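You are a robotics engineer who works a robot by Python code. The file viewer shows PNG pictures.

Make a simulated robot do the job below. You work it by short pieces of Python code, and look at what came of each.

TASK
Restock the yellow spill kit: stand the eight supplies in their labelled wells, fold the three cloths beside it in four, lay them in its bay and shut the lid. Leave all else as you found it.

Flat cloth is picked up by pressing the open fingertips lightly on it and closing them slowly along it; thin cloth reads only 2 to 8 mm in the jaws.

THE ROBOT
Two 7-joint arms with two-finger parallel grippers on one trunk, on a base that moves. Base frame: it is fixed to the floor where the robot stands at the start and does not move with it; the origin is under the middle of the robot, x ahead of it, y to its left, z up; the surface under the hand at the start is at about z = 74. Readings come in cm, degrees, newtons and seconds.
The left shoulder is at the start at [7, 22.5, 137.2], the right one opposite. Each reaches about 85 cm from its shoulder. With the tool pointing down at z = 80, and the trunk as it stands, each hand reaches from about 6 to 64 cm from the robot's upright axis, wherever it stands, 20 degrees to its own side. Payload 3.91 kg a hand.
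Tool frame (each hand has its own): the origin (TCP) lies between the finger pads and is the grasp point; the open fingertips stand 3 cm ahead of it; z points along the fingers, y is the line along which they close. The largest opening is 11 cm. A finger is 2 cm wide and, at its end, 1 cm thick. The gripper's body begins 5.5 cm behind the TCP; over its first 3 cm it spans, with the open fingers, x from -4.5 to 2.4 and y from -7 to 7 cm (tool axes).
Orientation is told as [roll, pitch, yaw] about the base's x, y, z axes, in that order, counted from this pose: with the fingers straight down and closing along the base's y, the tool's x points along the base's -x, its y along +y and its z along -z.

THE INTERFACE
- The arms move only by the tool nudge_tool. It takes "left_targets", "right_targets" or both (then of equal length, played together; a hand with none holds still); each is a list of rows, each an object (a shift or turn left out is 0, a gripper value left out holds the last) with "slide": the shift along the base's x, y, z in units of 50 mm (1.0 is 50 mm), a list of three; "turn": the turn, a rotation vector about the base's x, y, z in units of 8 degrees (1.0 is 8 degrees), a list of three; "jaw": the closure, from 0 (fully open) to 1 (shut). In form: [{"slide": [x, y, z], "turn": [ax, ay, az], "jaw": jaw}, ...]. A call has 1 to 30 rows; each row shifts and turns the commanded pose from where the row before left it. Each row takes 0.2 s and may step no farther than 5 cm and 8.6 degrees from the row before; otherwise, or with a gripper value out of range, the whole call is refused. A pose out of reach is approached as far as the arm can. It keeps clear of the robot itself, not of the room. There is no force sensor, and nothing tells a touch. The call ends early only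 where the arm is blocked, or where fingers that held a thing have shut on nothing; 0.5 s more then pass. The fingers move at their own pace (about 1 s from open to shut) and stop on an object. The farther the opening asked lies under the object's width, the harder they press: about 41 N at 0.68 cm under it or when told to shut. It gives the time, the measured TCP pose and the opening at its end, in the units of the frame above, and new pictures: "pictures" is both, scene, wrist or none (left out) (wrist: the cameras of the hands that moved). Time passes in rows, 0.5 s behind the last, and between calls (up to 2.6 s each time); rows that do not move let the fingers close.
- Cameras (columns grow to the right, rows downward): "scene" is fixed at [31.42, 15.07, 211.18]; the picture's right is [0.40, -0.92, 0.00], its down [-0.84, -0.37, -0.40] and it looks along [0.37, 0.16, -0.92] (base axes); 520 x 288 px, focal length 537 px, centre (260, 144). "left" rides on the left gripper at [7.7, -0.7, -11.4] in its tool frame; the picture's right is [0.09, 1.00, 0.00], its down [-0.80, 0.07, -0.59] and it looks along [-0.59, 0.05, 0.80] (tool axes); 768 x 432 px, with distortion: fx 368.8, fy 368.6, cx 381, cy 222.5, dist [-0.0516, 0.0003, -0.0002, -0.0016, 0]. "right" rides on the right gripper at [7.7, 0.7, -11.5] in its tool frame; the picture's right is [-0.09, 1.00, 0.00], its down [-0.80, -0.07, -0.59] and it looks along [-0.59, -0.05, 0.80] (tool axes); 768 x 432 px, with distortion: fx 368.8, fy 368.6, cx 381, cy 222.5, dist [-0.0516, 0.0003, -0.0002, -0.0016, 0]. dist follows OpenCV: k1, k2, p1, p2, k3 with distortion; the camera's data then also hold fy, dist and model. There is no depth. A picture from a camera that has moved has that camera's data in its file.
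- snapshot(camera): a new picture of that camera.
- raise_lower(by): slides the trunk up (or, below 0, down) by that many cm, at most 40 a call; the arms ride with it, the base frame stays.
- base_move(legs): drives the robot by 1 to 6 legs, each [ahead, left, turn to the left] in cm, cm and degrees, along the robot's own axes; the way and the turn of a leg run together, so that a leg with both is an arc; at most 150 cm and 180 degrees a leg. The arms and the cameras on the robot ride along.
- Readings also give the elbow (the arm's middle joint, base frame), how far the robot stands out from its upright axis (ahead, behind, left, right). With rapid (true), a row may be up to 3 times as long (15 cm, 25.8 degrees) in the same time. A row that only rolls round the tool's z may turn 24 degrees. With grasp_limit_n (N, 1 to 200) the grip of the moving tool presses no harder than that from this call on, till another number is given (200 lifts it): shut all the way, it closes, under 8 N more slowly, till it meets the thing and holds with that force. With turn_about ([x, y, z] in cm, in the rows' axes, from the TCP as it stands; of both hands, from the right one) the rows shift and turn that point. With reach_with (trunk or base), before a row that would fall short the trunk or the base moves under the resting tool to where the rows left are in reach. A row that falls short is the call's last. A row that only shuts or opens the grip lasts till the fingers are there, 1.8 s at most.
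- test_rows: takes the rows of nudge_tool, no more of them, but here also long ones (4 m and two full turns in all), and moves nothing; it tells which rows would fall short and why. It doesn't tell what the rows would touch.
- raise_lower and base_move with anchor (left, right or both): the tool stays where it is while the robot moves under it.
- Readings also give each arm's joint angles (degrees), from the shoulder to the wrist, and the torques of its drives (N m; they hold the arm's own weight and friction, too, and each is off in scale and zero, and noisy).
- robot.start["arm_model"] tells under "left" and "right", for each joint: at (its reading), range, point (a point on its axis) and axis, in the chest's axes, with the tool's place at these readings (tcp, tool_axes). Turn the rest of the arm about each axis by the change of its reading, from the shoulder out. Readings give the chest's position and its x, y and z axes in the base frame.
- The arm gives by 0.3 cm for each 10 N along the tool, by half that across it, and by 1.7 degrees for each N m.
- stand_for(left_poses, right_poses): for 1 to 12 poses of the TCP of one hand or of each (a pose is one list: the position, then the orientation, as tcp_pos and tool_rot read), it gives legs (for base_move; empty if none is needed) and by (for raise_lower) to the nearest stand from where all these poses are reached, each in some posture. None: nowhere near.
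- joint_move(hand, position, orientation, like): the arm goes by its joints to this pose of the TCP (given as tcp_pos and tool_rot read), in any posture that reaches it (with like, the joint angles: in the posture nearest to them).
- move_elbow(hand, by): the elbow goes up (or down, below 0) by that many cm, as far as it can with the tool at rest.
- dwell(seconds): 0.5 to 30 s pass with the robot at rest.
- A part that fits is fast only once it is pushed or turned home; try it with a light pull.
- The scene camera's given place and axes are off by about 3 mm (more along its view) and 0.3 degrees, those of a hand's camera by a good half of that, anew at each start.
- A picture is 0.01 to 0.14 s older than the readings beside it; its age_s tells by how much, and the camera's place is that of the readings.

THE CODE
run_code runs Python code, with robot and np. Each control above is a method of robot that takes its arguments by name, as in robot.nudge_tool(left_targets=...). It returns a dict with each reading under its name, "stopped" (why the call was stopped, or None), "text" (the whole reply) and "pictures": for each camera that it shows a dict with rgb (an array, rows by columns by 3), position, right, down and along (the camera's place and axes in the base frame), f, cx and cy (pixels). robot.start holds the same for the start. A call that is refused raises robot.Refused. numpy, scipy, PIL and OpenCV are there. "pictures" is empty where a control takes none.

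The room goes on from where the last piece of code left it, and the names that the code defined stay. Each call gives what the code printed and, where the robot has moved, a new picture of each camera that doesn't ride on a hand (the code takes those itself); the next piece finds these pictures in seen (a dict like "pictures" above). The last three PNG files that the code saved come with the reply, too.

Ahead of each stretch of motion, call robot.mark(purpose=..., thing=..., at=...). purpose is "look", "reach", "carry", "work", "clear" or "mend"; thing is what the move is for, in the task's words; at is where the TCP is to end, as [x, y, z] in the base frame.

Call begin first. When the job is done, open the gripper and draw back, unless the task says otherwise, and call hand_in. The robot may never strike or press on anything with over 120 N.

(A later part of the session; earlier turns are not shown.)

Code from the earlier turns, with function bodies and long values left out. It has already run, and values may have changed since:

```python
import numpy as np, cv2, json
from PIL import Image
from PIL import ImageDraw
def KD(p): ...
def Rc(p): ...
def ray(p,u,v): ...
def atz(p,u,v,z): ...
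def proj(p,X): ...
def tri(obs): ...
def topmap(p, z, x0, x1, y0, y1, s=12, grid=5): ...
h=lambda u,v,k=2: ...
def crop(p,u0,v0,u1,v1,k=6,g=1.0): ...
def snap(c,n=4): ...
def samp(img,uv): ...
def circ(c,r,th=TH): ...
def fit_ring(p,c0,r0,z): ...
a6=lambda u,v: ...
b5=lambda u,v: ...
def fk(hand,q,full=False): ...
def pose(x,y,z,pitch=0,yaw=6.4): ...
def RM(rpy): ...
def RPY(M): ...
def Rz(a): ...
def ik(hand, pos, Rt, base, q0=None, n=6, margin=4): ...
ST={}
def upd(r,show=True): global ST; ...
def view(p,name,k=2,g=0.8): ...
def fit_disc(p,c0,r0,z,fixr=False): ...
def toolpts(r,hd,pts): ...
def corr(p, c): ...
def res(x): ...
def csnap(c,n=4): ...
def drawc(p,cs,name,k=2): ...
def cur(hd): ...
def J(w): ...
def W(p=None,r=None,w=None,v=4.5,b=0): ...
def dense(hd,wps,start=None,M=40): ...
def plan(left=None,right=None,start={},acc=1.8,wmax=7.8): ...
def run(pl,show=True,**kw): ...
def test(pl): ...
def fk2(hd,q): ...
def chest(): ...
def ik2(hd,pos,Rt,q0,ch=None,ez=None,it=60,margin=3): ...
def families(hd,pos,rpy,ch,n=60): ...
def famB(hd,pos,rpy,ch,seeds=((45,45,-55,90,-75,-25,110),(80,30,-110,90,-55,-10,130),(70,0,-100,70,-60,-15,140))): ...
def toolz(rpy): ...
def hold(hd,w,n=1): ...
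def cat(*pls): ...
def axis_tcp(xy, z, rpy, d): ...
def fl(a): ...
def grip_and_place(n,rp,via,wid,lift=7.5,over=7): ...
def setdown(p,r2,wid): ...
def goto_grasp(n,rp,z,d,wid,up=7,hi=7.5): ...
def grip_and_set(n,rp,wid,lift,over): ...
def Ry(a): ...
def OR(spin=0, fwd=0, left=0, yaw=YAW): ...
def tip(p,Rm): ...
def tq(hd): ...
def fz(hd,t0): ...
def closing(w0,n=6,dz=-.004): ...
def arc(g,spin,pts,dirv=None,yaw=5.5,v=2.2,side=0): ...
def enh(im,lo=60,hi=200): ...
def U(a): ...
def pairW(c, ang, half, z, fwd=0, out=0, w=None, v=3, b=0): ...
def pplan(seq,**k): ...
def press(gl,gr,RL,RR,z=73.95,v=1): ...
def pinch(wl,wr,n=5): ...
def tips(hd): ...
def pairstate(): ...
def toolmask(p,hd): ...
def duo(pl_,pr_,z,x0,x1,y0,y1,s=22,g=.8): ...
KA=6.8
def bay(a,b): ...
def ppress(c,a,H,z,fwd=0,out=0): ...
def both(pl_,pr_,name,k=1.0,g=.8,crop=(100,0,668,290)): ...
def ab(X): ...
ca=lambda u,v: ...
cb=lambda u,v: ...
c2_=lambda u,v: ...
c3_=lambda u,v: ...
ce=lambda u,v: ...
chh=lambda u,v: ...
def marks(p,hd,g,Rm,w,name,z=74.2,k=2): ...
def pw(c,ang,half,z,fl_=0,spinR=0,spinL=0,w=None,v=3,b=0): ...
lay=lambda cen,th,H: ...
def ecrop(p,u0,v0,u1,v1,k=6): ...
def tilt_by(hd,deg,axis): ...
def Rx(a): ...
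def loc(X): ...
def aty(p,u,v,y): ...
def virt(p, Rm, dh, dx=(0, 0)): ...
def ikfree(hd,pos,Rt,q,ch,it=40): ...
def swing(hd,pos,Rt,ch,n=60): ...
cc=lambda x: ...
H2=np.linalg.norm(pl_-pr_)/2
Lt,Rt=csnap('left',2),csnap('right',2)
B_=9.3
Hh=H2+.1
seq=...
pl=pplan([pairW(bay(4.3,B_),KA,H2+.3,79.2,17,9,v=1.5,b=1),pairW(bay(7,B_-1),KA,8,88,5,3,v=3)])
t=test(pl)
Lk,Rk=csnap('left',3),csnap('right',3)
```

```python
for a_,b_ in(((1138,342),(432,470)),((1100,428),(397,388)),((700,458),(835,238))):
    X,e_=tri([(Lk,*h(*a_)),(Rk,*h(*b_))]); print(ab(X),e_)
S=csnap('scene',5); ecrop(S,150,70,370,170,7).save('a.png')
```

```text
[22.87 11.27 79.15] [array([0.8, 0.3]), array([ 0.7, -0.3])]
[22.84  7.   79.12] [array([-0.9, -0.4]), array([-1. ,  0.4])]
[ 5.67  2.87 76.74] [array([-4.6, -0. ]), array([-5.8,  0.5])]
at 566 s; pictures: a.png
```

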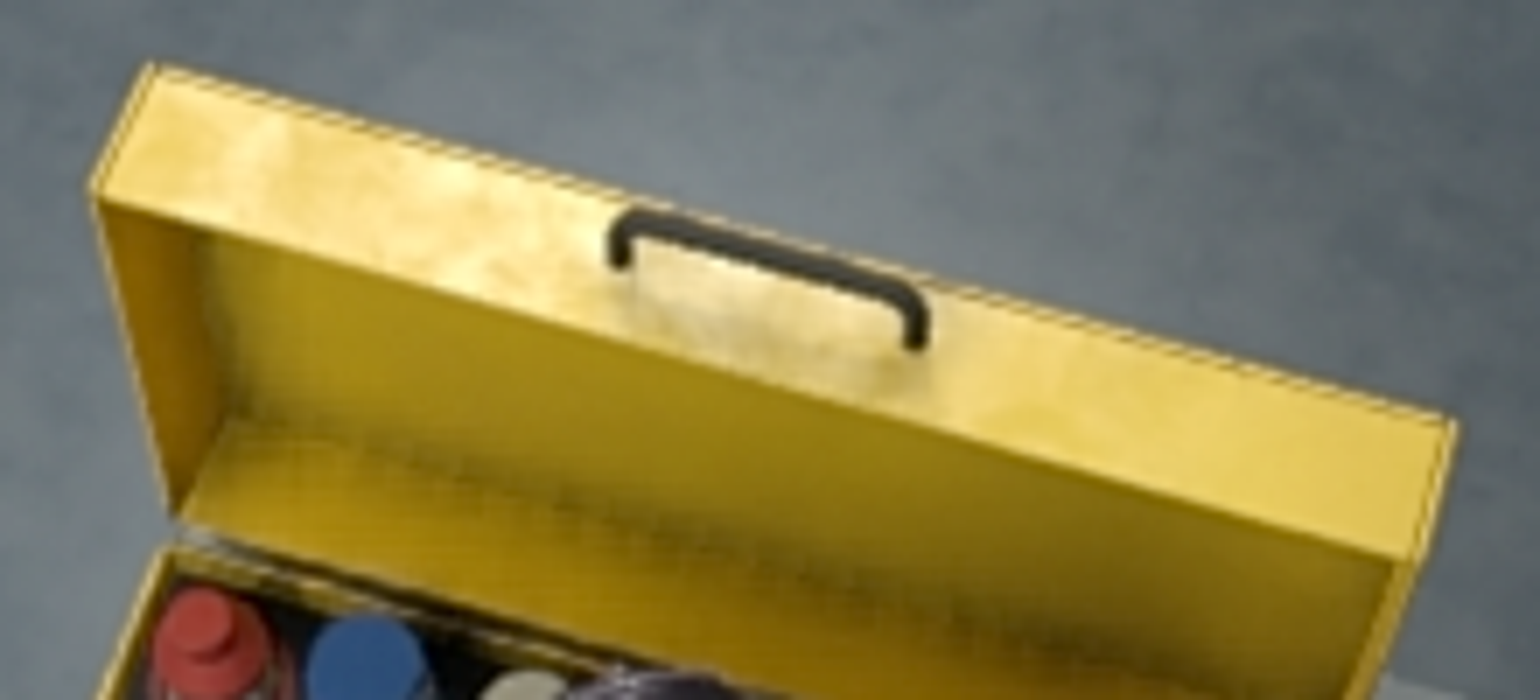

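```python
def kit(a,b,z): return np.array([*bay(a,b),z])
def atb(p,u,v,b):
    o=np.array(p['position']); d=atz(p,u,v,o[2]-1)-o; A=ab(o); B=ab(o+d); return ab(o+d*(b-A[1])/(B[1]-A[1]))
sc=lambda u,v:(150+(u+.5)/7-.5,70+(v+.5)/7-.5)
for nm,uv in dict(rimR=(1420,568),topR=(1460,422),rimL=(90,190),topL=(152,62),footL=(620,260),footR=(917,343),bar=(775,255)).items():
    print(nm,[ab(atz(S,*sc(*uv),z)).round(1) for z in(100,102,104,106)])
```

```text
rimR [array([ 25.8,  -0.5, 100. ]), array([ 24.9,  -0.4, 102. ]), array([ 24. ,  -0.3, 104. ]), array([ 23.1,  -0.2, 106. ])]
topR [array([ 31.3,  -0.6, 100. ]), array([ 30.3,  -0.5, 102. ]), array([ 29.3,  -0.3, 104. ]), array([ 28.3,  -0.2, 106. ])]
rimL [array([ 26.2,  45.4, 100. ]), array([ 25.3,  44.6, 102. ]), array([ 24.4,  43.9, 104. ]), array([ 23.5,  43.2, 106. ])]
topL [array([ 31.5,  45.1, 100. ]), array([ 30.5,  44.4, 102. ]), array([ 29.4,  43.7, 104. ]), array([ 28.4,  43. , 106. ])]
footL [array([ 28.9,  27.5, 100. ]), array([ 27.9,  27.1, 102. ]), array([ 27. ,  26.7, 104. ]), array([ 26. ,  26.4, 106. ])]
footR [array([ 28.8,  17.2, 100. ]), array([ 27.9,  17. , 102. ]), array([ 26.9,  16.8, 104. ]), array([ 26. ,  16.6, 106. ])]
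bar [array([ 30.6,  22.6, 100. ]), array([ 29.6,  22.3, 102. ]), array([ 28.6,  22. , 104. ]), array([ 27.6,  21.7, 106. ])]
at 566 s; pictures: none, as the robot has not moved
```

```python
HG=np.array([22.85,79.1]); BAR=np.array([28.27,104.66]); HB=21.9
def lidpose(t,phi,back=0,bar=None,dep=1.15):
    r_=(BAR if bar is None else bar)-HG; c_,s_=np.cos(np.radians(t)),np.sin(np.radians(t))
    q=HG+np.array([r_[0]*c_-r_[1]*s_,r_[0]*s_+r_[1]*c_]); Rm=OR(-90,phi,0,KA)
    return kit(q[0],HB,q[1])+Rm[:,2]*(dep-3-back),Rm
print(lidpose(0,30),lidpose(95,65)[0],{k:np.round(v,1) for k,v in ST.items() if 'joint a' in k})
for p0_,p1_ in((30,65),(35,60),(25,60)):
    ws=[W(*lidpose(0,p0_,9),b=2),W(*lidpose(0,p0_))]+[W(*lidpose(t,p0_+(p1_-p0_)*t/95)) for t in np.linspace(0,95,9)[1:]]+[W(*lidpose(95,p1_,6))]
    RRr=OR(60,0,0,KA)
    print(p0_,p1_,end=' '); test(plan(left=ws,right=[W(tip([50,-18,90],RRr),RRr)]*len(ws)))
```

```text
(array([ 81.26,  37.03, 106.26]), array([[-0.12,  0.86,  0.5 ],
       [ 0.99,  0.1 ,  0.06],
       [-0.  ,  0.5 , -0.87]])) [49.38 33.23 83.05] {'left_joint angles': array([  97.2,   43.2, -117.7,   98.7,  -61.2,   -1. ,   56. ]), 'right_joint angles': array([  87.2,    4.2, -104.7,   74.5,  -70.6,   -2.3,   69.7])}
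30 65 23 rows: every row is in reach
35 60 23 rows: every row is in reach
25 60 23 rows: every row is in reach
at 566 s; pictures: scene
```

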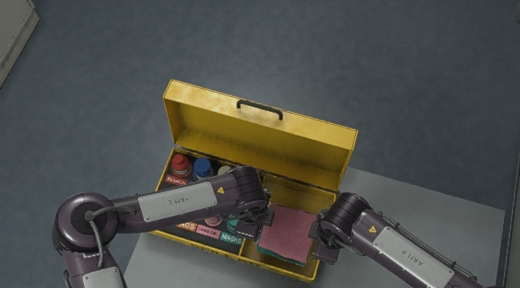

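```python
robot.mark(purpose='reach',thing='lid',at=fl(lidpose(0,30)[0]))
RRr=OR(70,5,0,KA)
pl=plan(left=[W(*lidpose(0,30,6.5),2.6)],right=[W(tip([54,-12,92],RRr),RRr)]); t=test(pl); assert 'every row' in t
run(pl,False); L,S=csnap('left',3),csnap('scene',4); R=csnap('right',2); view(L,'a.png'); ecrop(S,130,70,370,288,4).save('b.png')
```

```text
9 rows: every row is in reach
at 569 s; pictures: scene, a.png, b.png
```

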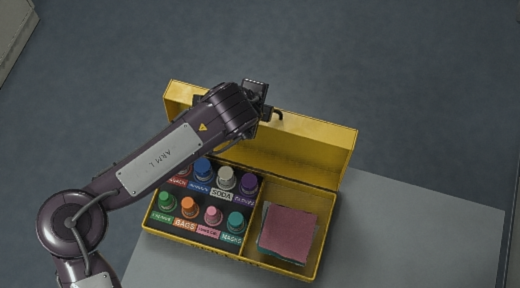

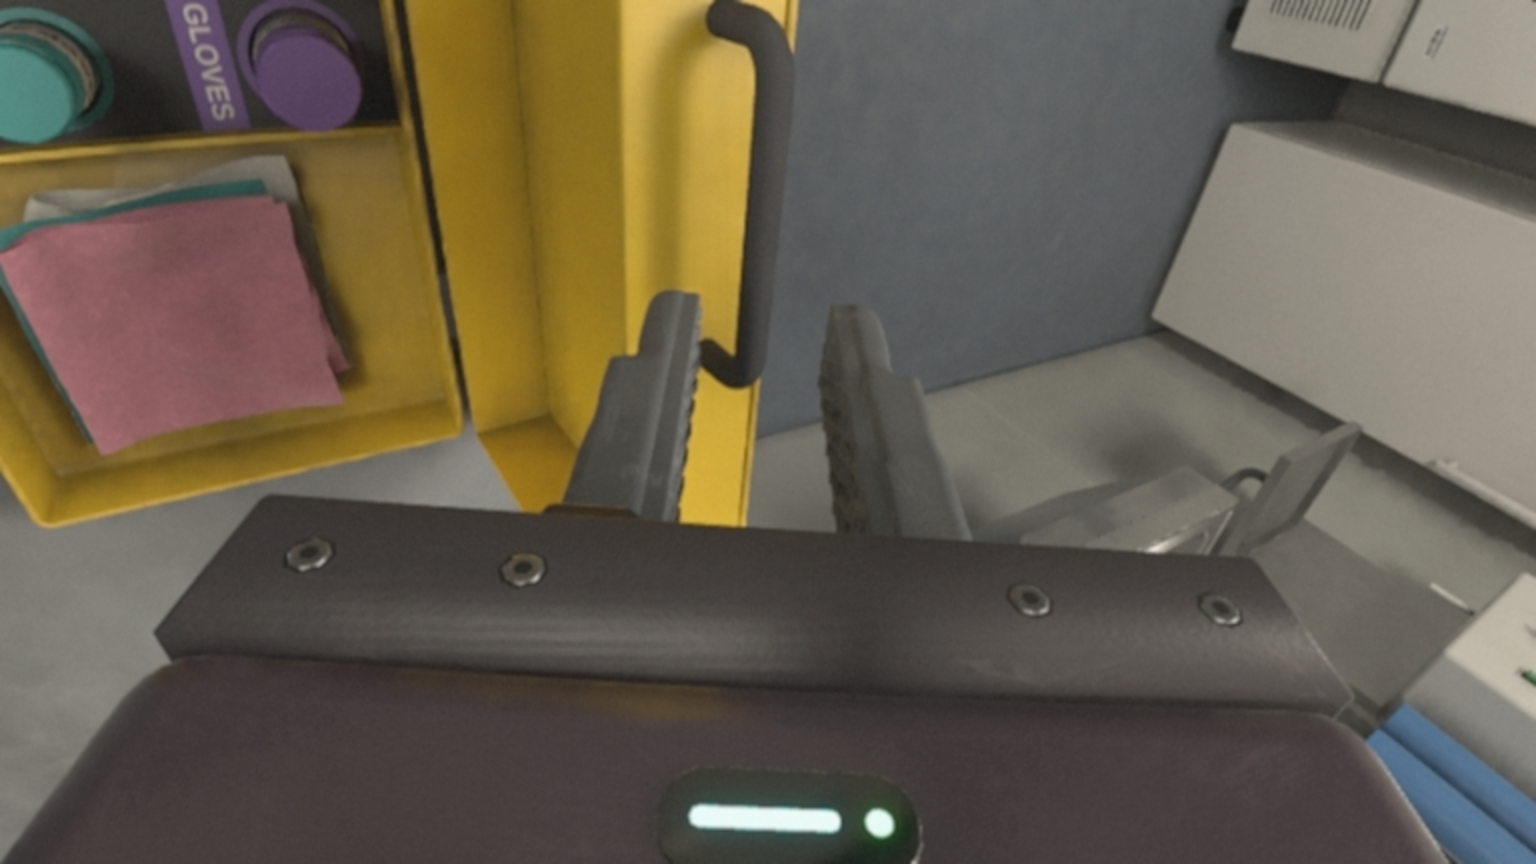

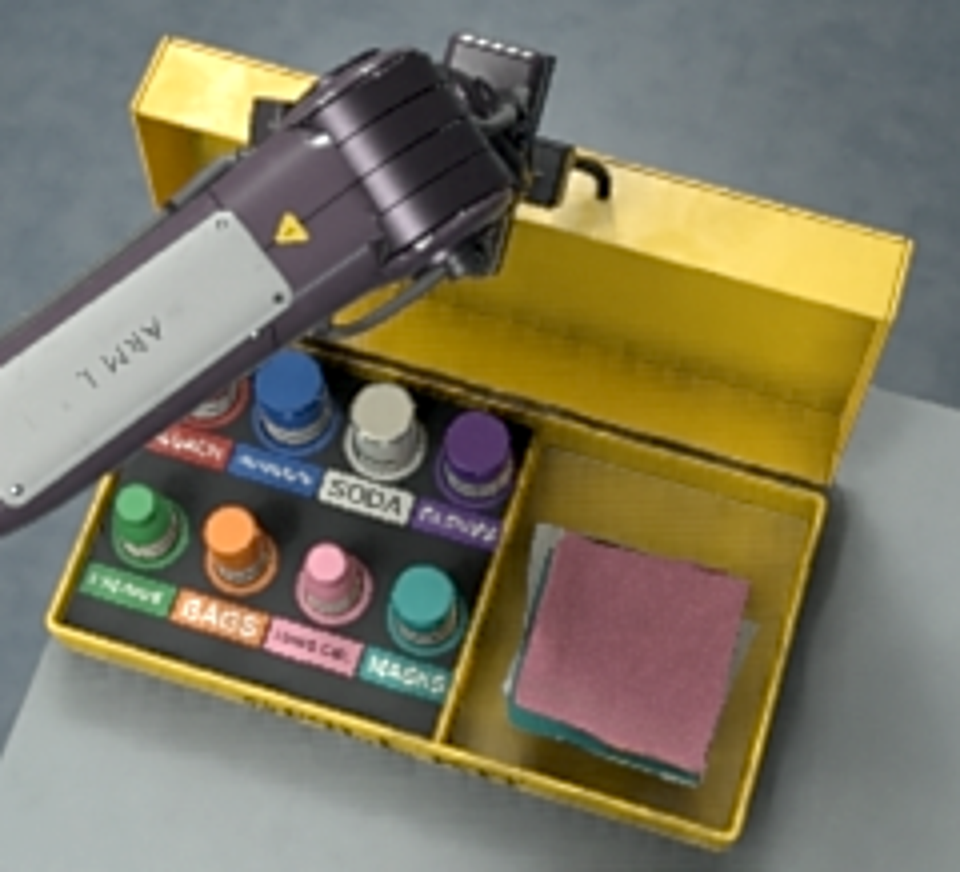

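```python
for a_,b_ in(((720,20),(620,258)),((707,350),(917,341))):
    X,e_=tri([(L,*h(*a_)),(S,*sc(*b_))]); print(ab(X),e_)
o=np.array(L['position']); d1=atz(L,*h(773,100),100)-o; d2=atz(L,*h(757,300),100)-o; nn=np.cross(d1,d2)
os_=np.array(S['position'])
for uv in((775,255),(700,235),(850,277)):
    ds=atz(S,*sc(*uv),100)-os_; X=os_+ds*((o-os_)@nn)/(ds@nn); print(ab(X))
print(proj(L,np.array([kit(BAR[0],b,BAR[1]) for b in(18.5,21.9,25)]))*2)
```

```text
[ 27.95  27.16 101.84] [array([ 2.3, -0. ]), array([-0.1,  0.5])]
[ 27.98  17.03 101.82] [array([0.7, 0. ]), array([-0. ,  0.2])]
[ 29.57  22.32 102.06]
[ 29.61  24.91 101.95]
[ 29.15  19.65 102.81]
[[759.23 349.06]
 [769.33 243.8 ]
 [780.26 129.63]]
at 569 s; pictures: none, as the robot has not moved
```

```python
print(atb(L,*h(750,383),17.03),atb(L,*h(778,38),27.16))
im=Image.fromarray((255*(L['rgb']/255.)**.7).astype(np.uint8)).resize((768*4,432*4),Image.BICUBIC); d_=ImageDraw.Draw(im)
for hh,col in((2.4,(255,0,0)),(3.0,(0,255,0)),(3.6,(0,255,255))):
    a_,z_=27.96+.089*hh,101.83+hh
    P=proj(L,np.array([kit(27.96,17.03,101.83),kit(a_,17.03,z_),kit(a_,27.16,z_),kit(27.96,27.16,101.83)]))
    d_.line([tuple(x) for x in (P+.5)*4-.5],fill=col)
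im.crop((1250,0,1750,850)).save('a.png')
```

```text
[ 28.29  17.03 104.24] [ 27.94  27.16 104.66]
at 569 s; pictures: a.png
```

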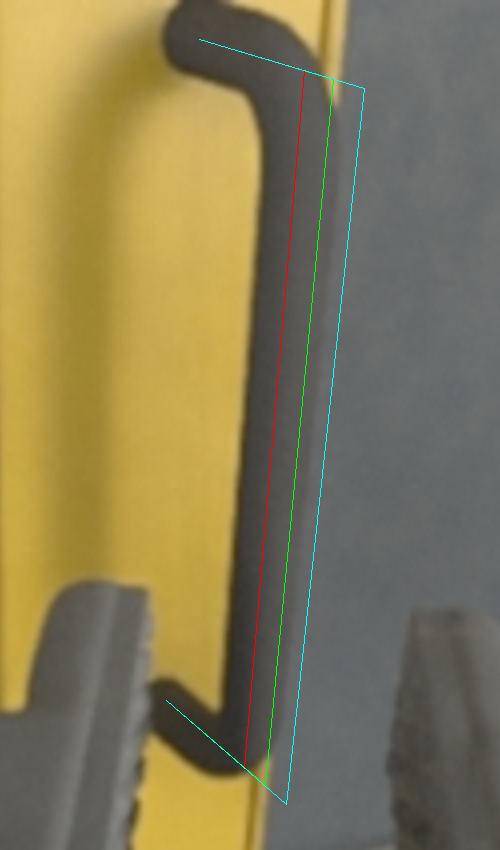

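```python
BAR=np.array([28.19,104.4]); HB=22.1
run(plan(left=[W(*lidpose(0,26,2.5,dep=1.1),2.2,v=2,b=.5),W(*lidpose(0,25,0,dep=1.1),v=1.2)]),False)
L=csnap('left',2); ecrop(L,280,60,480,270,4).save('a.png')
t0=tq('left')
run({'left_targets':[{'jaw':1}]},False,grasp_limit_n=12); print(ST['left_opening'],cur('left')[0],lidpose(0,25,0,dep=1.1)[0],(tq('left')-t0).round(2))
L=csnap('left',2); ecrop(L,280,60,480,270,4).save('b.png')
```

```text
0.99 [ 81.24  37.27 106.18] [ 81.28  37.24 106.12] [-0.74  0.29  0.08  0.22 -0.16  0.09 -0.03]
at 573 s; pictures: scene, a.png, b.png
```

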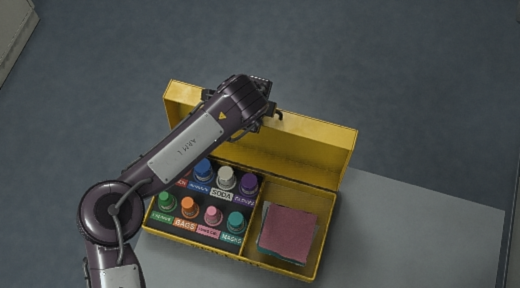

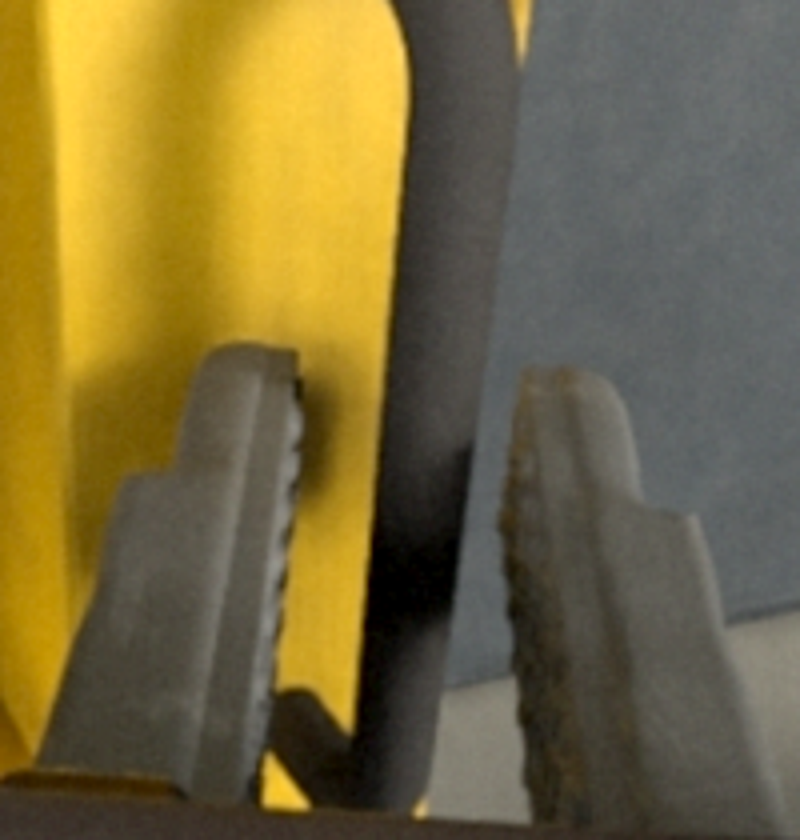

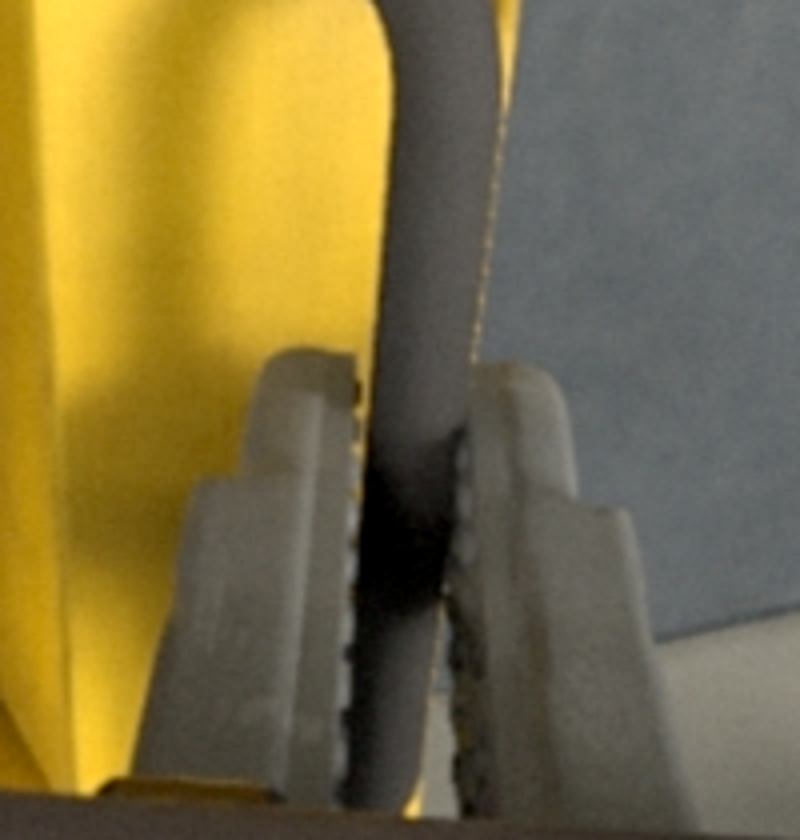

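```python
robot.mark(purpose='work',thing='lid',at=fl(lidpose(95,66,dep=1.15)[0]))
ph=lambda t:25+(66-25)*t/95
arc=lambda a_,b_,n,v:[W(*lidpose(t,ph(t),dep=1.15),v=v) for t in np.linspace(a_,b_,n+1)[1:]]
Sb=S
pl=plan(left=arc(0,35,7,2)); t=test(pl); assert 'every row' in t
run(pl,False); print(ST['left_opening'],cur('left')[0],lidpose(35,ph(35))[0],tq('left').round(2))
L,S=csnap('left',2),csnap('scene',3); view(L,'a.png',1)
a_=ecrop(Sb,130,170,370,288,4); b_=ecrop(S,130,170,370,288,4); im=Image.new('RGB',(a_.width,a_.height*2)); im.paste(a_,(0,0)); im.paste(b_,(0,a_.height)); im.save('b.png')
```

```text
9 rows: every row is in reach
0.99 [ 65.47  35.39 104.32] [ 65.52  35.36 104.3 ] [10.35 -3.44  5.61 -1.43  0.57 -0.35  0.03]
at 575 s; pictures: scene, a.png, b.png
```

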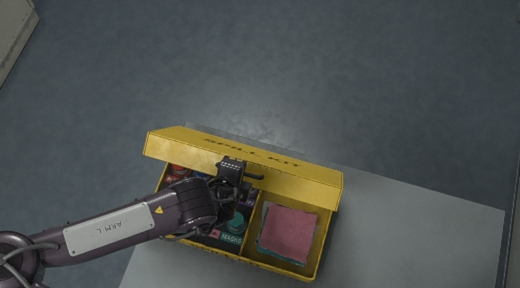

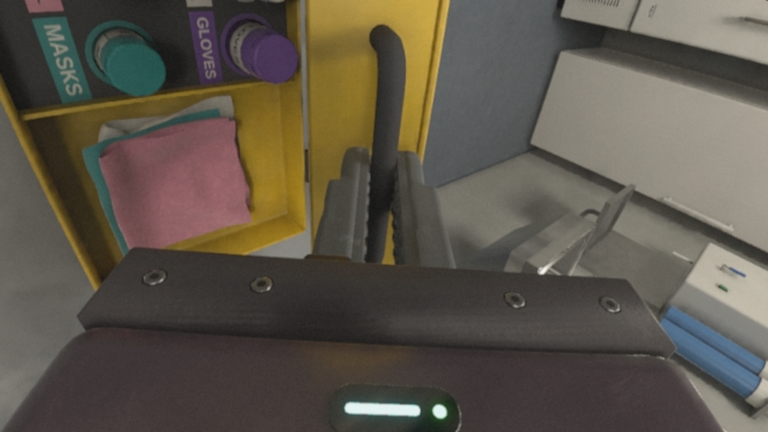

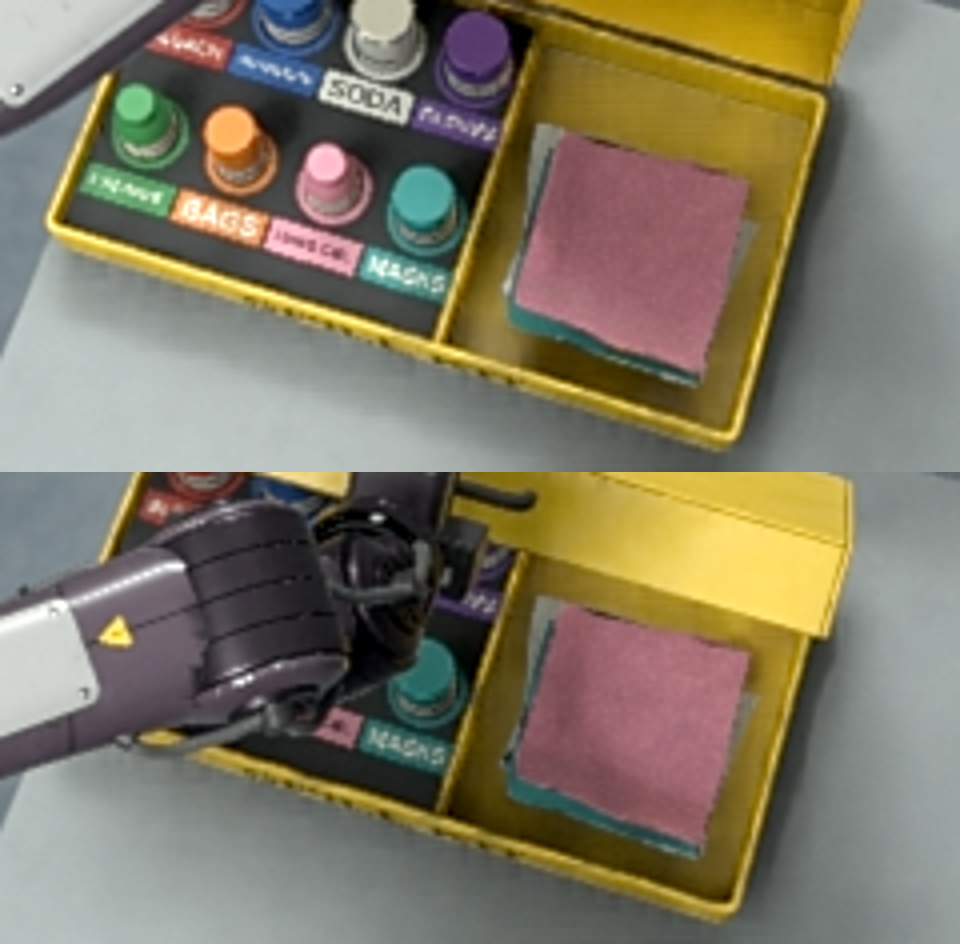

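```python
pl=plan(left=arc(35,85,10,2)+arc(85,93,2,1)); t=test(pl); assert 'every row' in t
run(pl,False); print(ST['left_opening'],cur('left')[0],lidpose(93,ph(93))[0],tq('left').round(2),{k:np.round(v,1) for k,v in ST.items() if 'left_elbow' in k or 'left_joint a' in k})
L,R=csnap('left',2),csnap('right',2); view(L,'a.png'); view(R,'b.png')
```

```text
17 rows: every row is in reach
0.99 [49.82 33.62 83.86] [49.74 33.48 83.89] [ 5.1   4.72  1.59  4.47  0.32  1.13 -0.12] {'left_joint angles': array([  31.1,   61.4, -113.5,  111.7,   73.4,  -33.2,  -39.7]), 'left_elbow': array([ 23.6,  53.2, 112.9])}
at 579 s; pictures: scene, a.png, b.png
```

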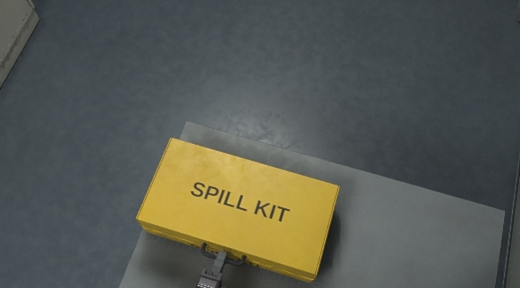

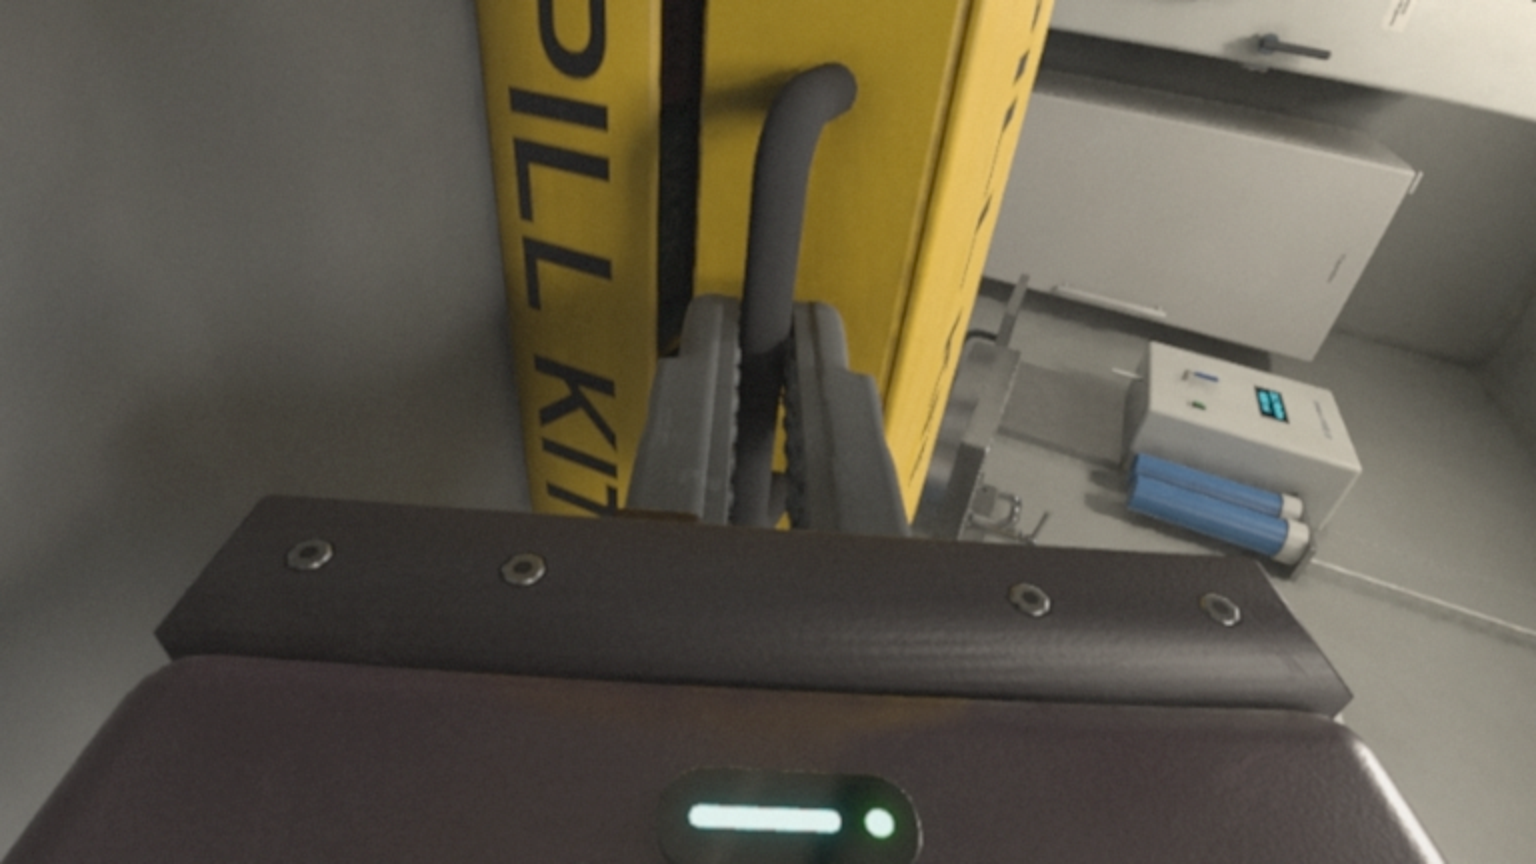

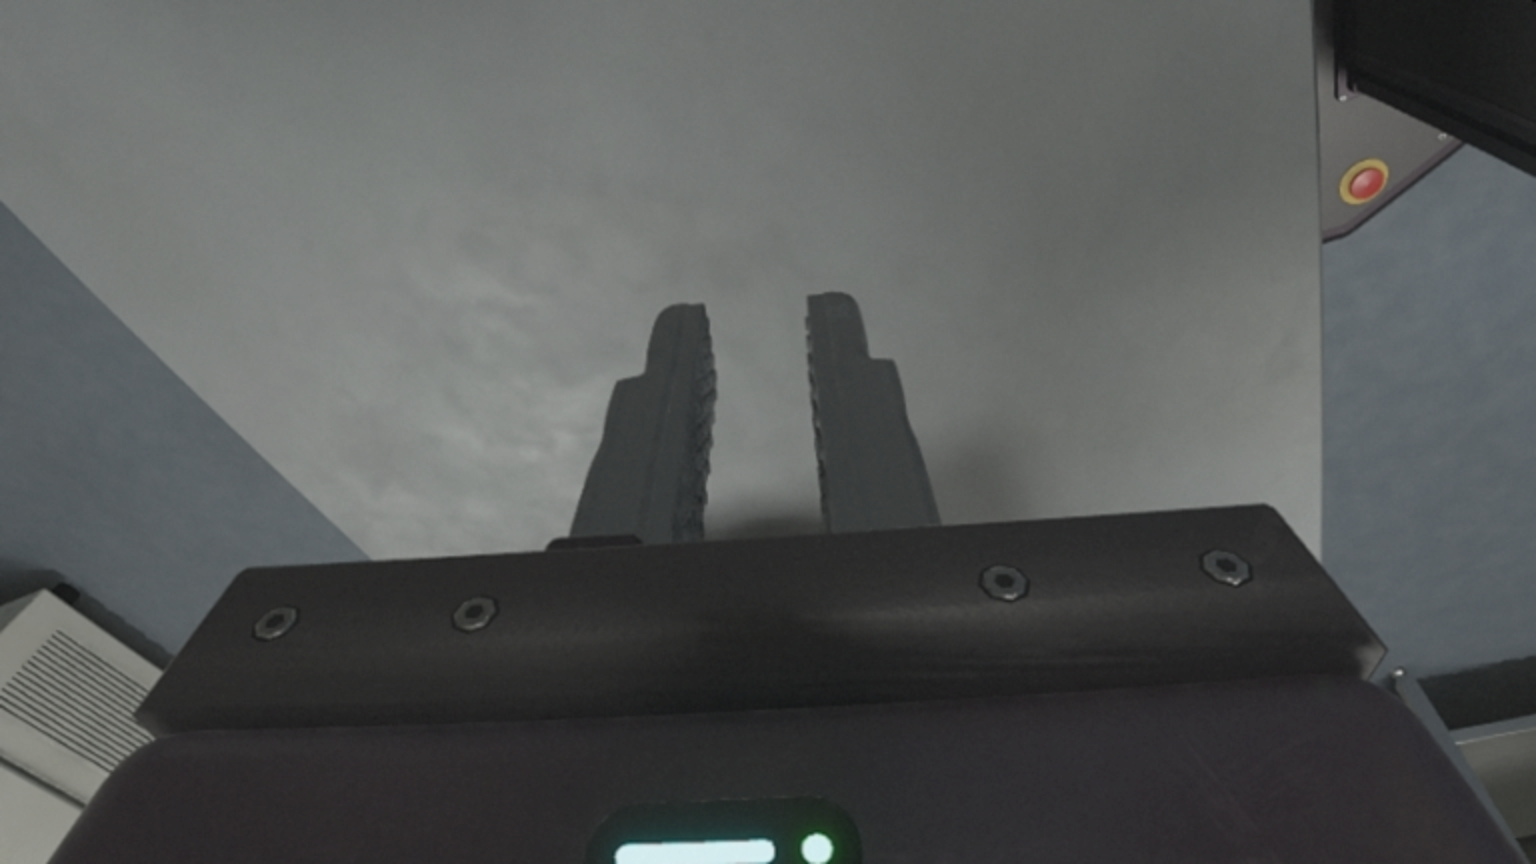

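```python
t0=tq('left')
run(plan(left=[W(*lidpose(96.3,66,dep=1.15),v=.5)]),False); print(ST['left_opening'],cur('left')[0],lidpose(96.3,66)[0],fz('left',t0))
L=csnap('left',3); ecrop(L,230,0,530,260,4).save('a.png')
```

```text
0.99 [49.65 33.6  82.72] [49.54 33.45 82.38] 8.2
at 580 s; pictures: scene, a.png
```

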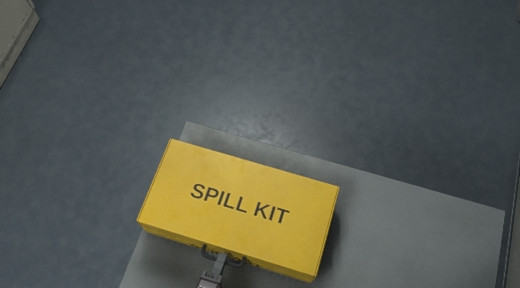

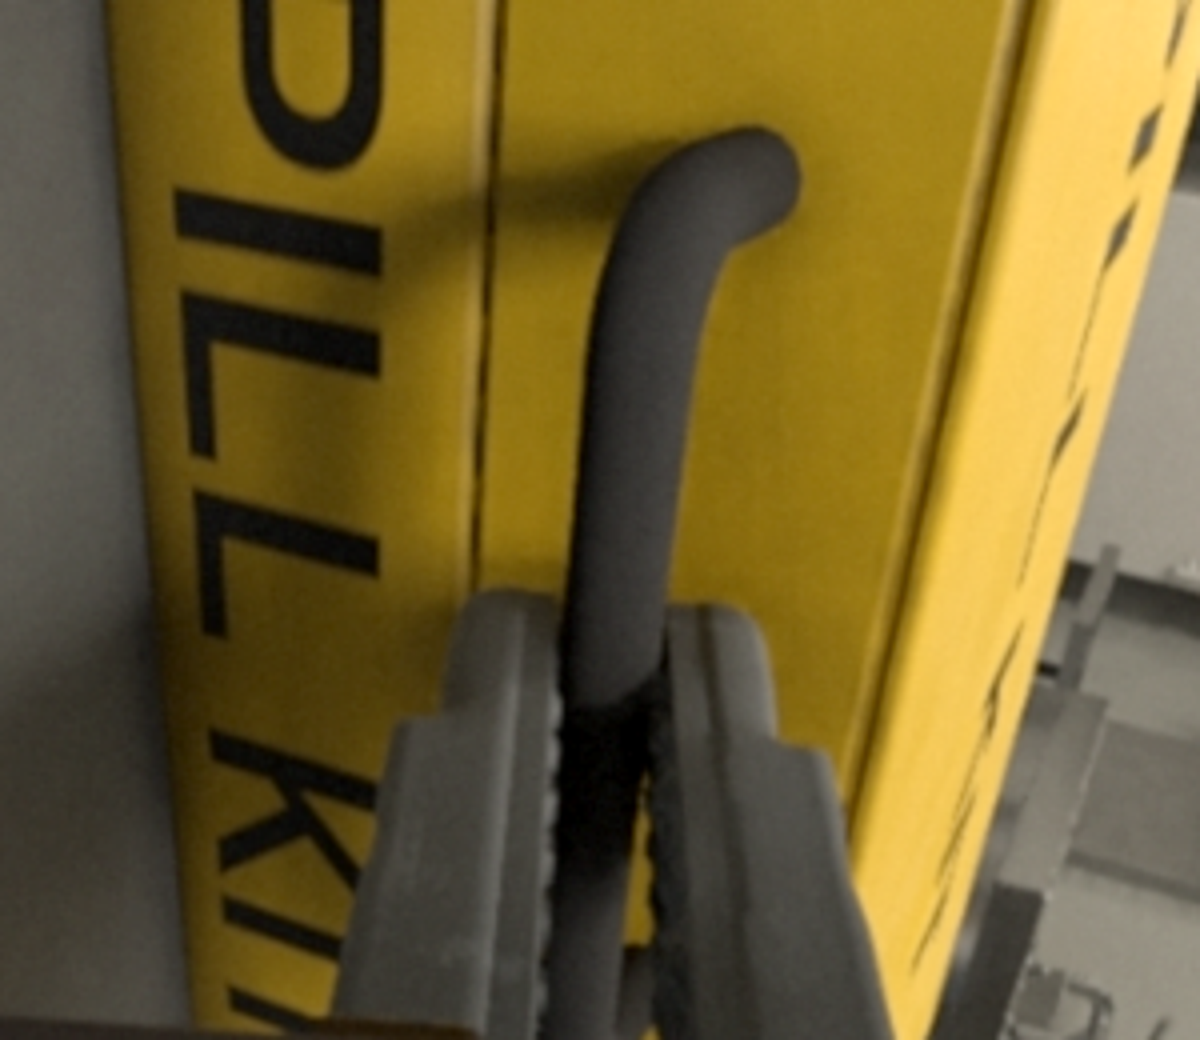

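```python
La=L
run({'left_targets':[{'jaw':1,'slide':[0,0,-.06]},{'slide':[0,0,-.06]},{'slide':[0,0,-.04]}]},False,grasp_limit_n=40); print(ST['left_opening'],cur('left')[0],fz('left',t0))
L=csnap('left',3)
a_=ecrop(La,300,0,420,160,6); b_=ecrop(L,300,0,420,160,6); im=Image.new('RGB',(a_.width*2+6,a_.height)); im.paste(a_,(0,0)); im.paste(b_,(a_.width+6,0)); im.save('a.png')
```

```text
0.95 [49.64 33.59 82.67] 26.1
at 581 s; pictures: scene, a.png
```

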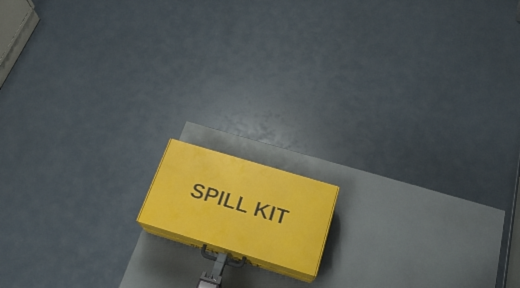

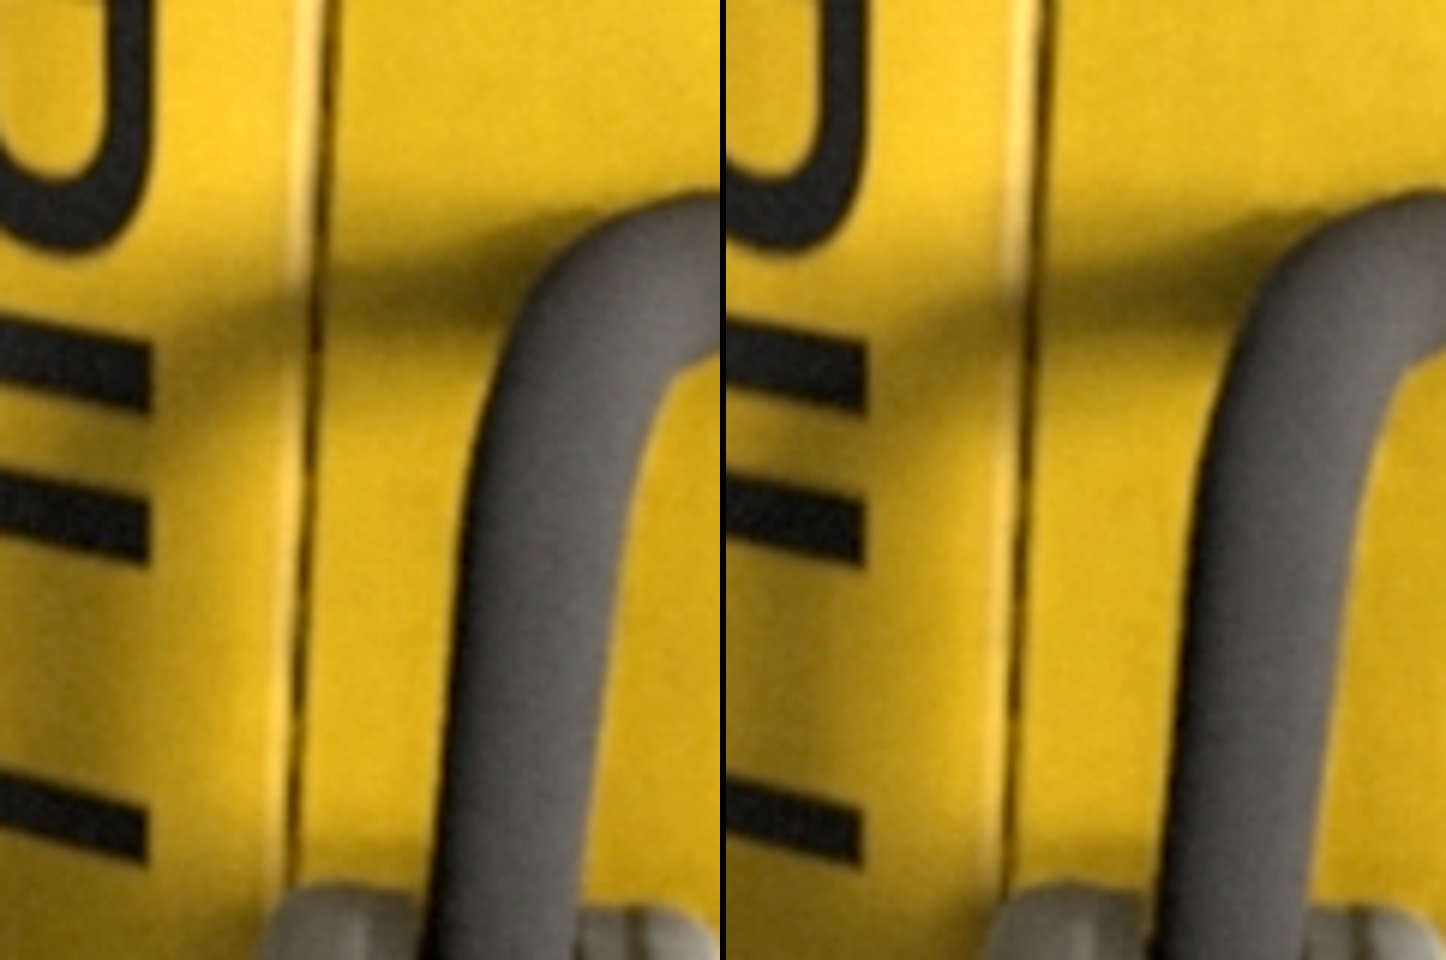

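```python
robot.mark(purpose='clear',thing='lid',at=fl(lidpose(95.6,66,10)[0]))
run({'left_targets':[{'slide':[0,0,.2]},{'jaw':J(2.3)}]},False); print(cur('left')[0],ST['left_opening'])
L1=csnap('left',2)
p_,Rm_=lidpose(95.6,66,4); p2,R2=lidpose(95.6,60,9)
pl=plan(left=[W(p_,Rm_,v=2,b=1),W(p2+[0,0,3],R2,8,v=3)],right=[W(*cur('right'),8),W(cur('right')[0]+[0,0,.01],cur('right')[1])]); t=test(pl); assert 'every row' in t
run(pl,False); print(tips('left'),tips('right'),ST['left_opening'],ST['right_opening'])
L,S=csnap('left',3),csnap('scene',4); view(L,'a.png'); view(S,'b.png',3,1.0)
```

```text
[49.56 33.16 82.51] 2.35
6 rows: every row is in reach
[44.5  32.98 88.94] [ 54.09 -11.94  92.04] 7.99 7.99
at 584 s; pictures: scene, a.png, b.png
```

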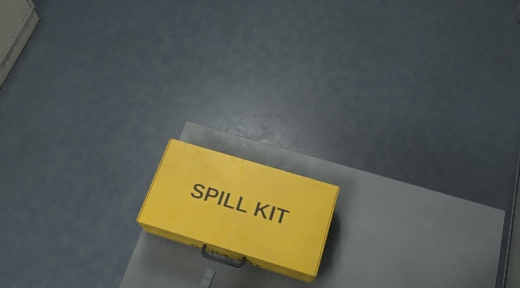

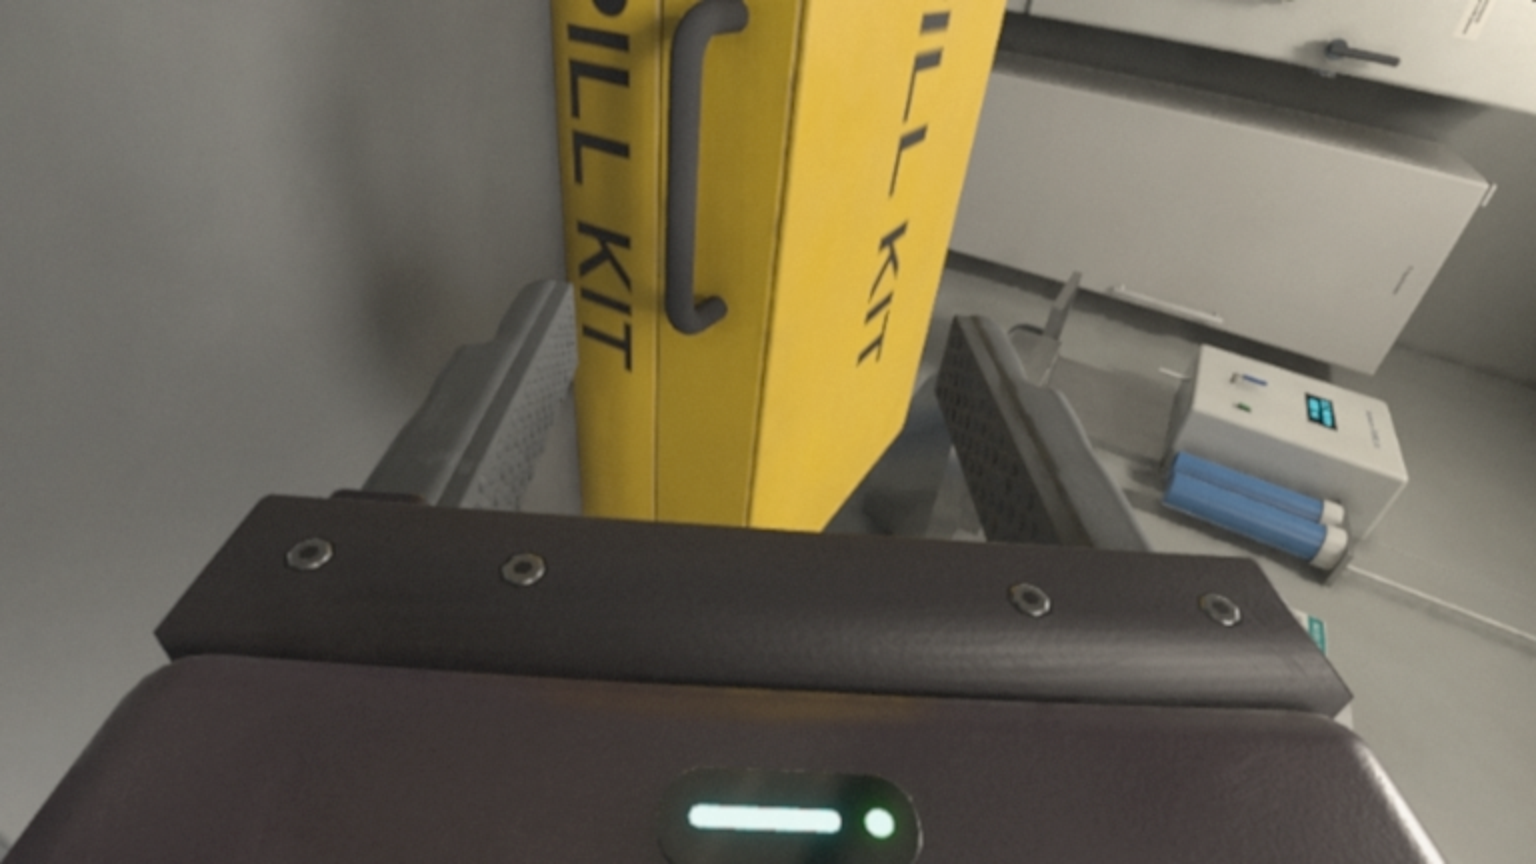

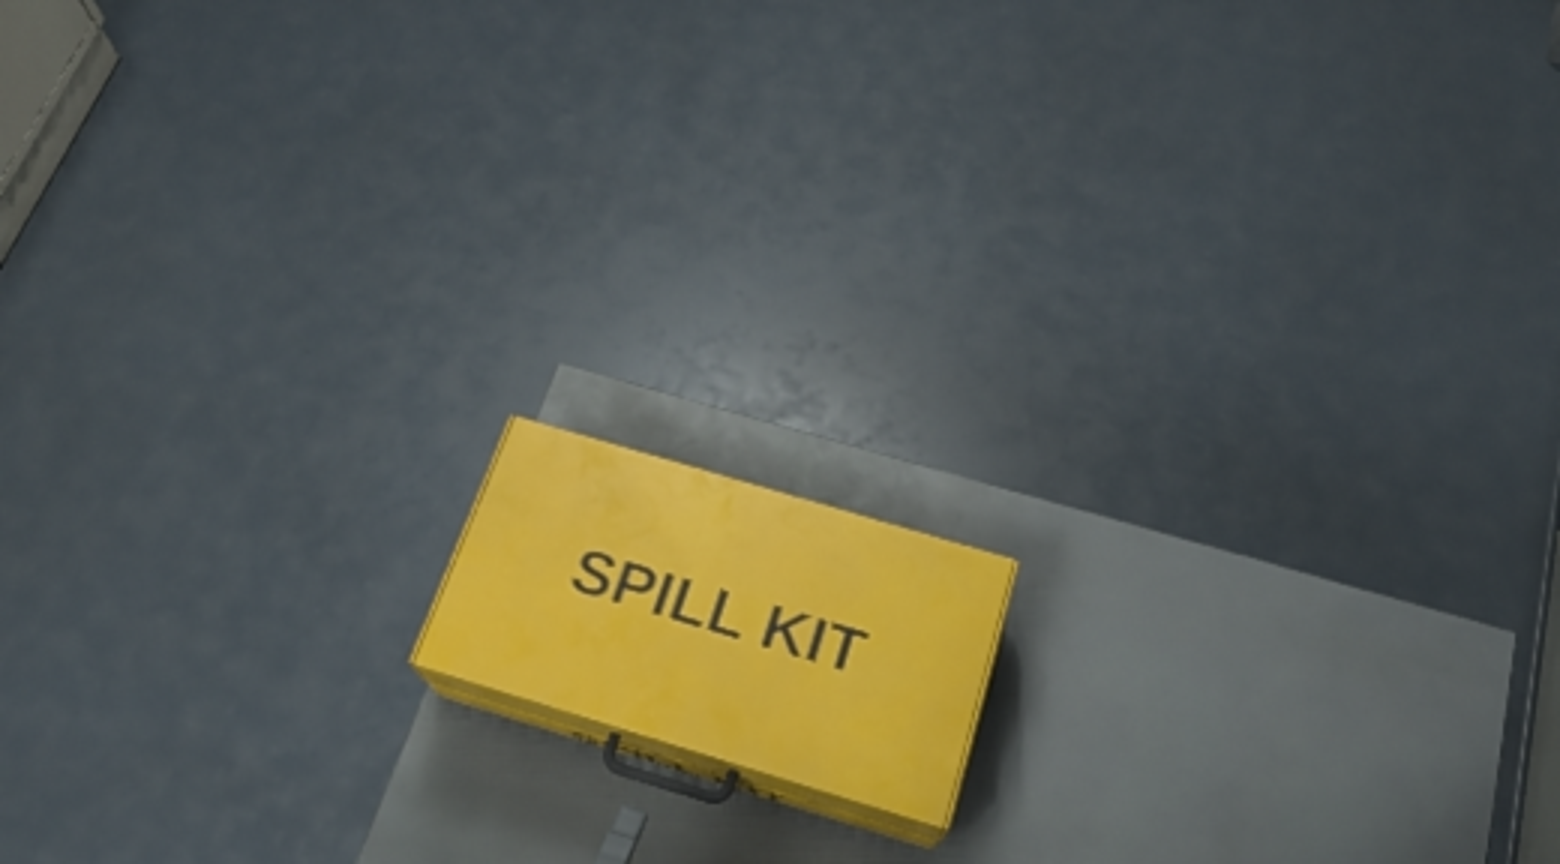

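```python
p_,Rm_=cur('left'); R3=OR(-90,50,0,KA); p3=p_+np.array([-1.5,0,9])
robot.mark(purpose='clear',thing='lid',at=fl(p3))
pl=plan(left=[W(p3,R3,v=3.5)]); t=test(pl); assert 'every row' in t
run(pl,False); print(tips('left'),tips('right'),ST['left_opening'],ST['right_opening'],ST['stopped'])
L=csnap('left',2); view(L,'a.png',1)
```

```text
5 rows: left hand would fall short: row 3, 4, 5 (row 3: joint 4 at its end (1 is at the shoulder); short by 2.4 cm and 3.0 degrees; the last pose is in reach with the trunk moved by 10.0 cm; with reach_with the robot looks for a place from which the rows are in reach)
Traceback (most recent call last):
  File "code180", line 4, in <module>
    pl=plan(left=[W(p3,R3,v=3.5)]); t=test(pl); assert 'every row' in t
                                                       ^^^^^^^^^^^^^^^^
AssertionError
at 584 s; pictures: scene
```

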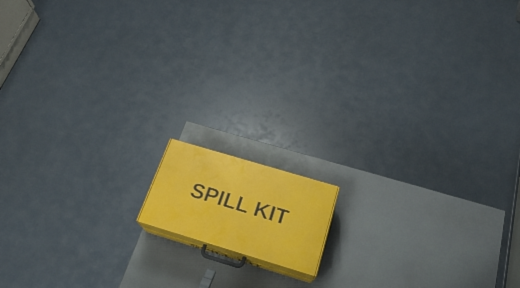

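```python
robot.mark(purpose='clear',thing='lid',at=fl(p_+[0,0,10]))
r=upd(robot.raise_lower(by=10),False); print(tips('left'),tips('right'),ST['left_opening'],ST['right_opening'],r['stopped'])
L=csnap('left',2); view(L,'a.png',1)
```

```text
[44.57 33.01 98.89] [ 54.12 -11.92 101.96] 7.99 7.99 None
at 586 s; pictures: scene, a.png
```

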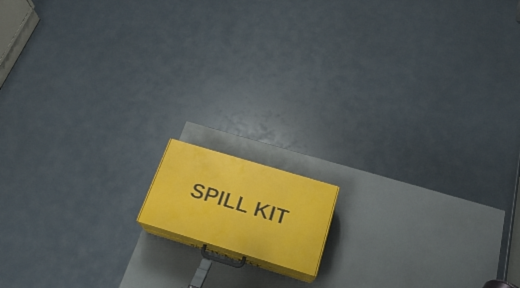

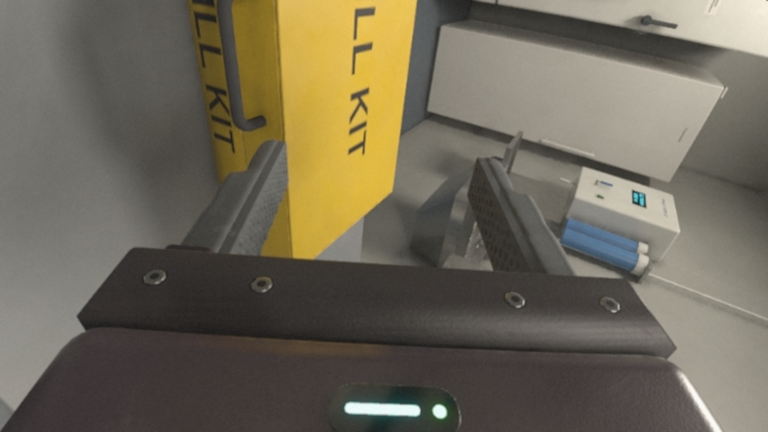

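Request:
hand_in()

```text
Handed in.
```

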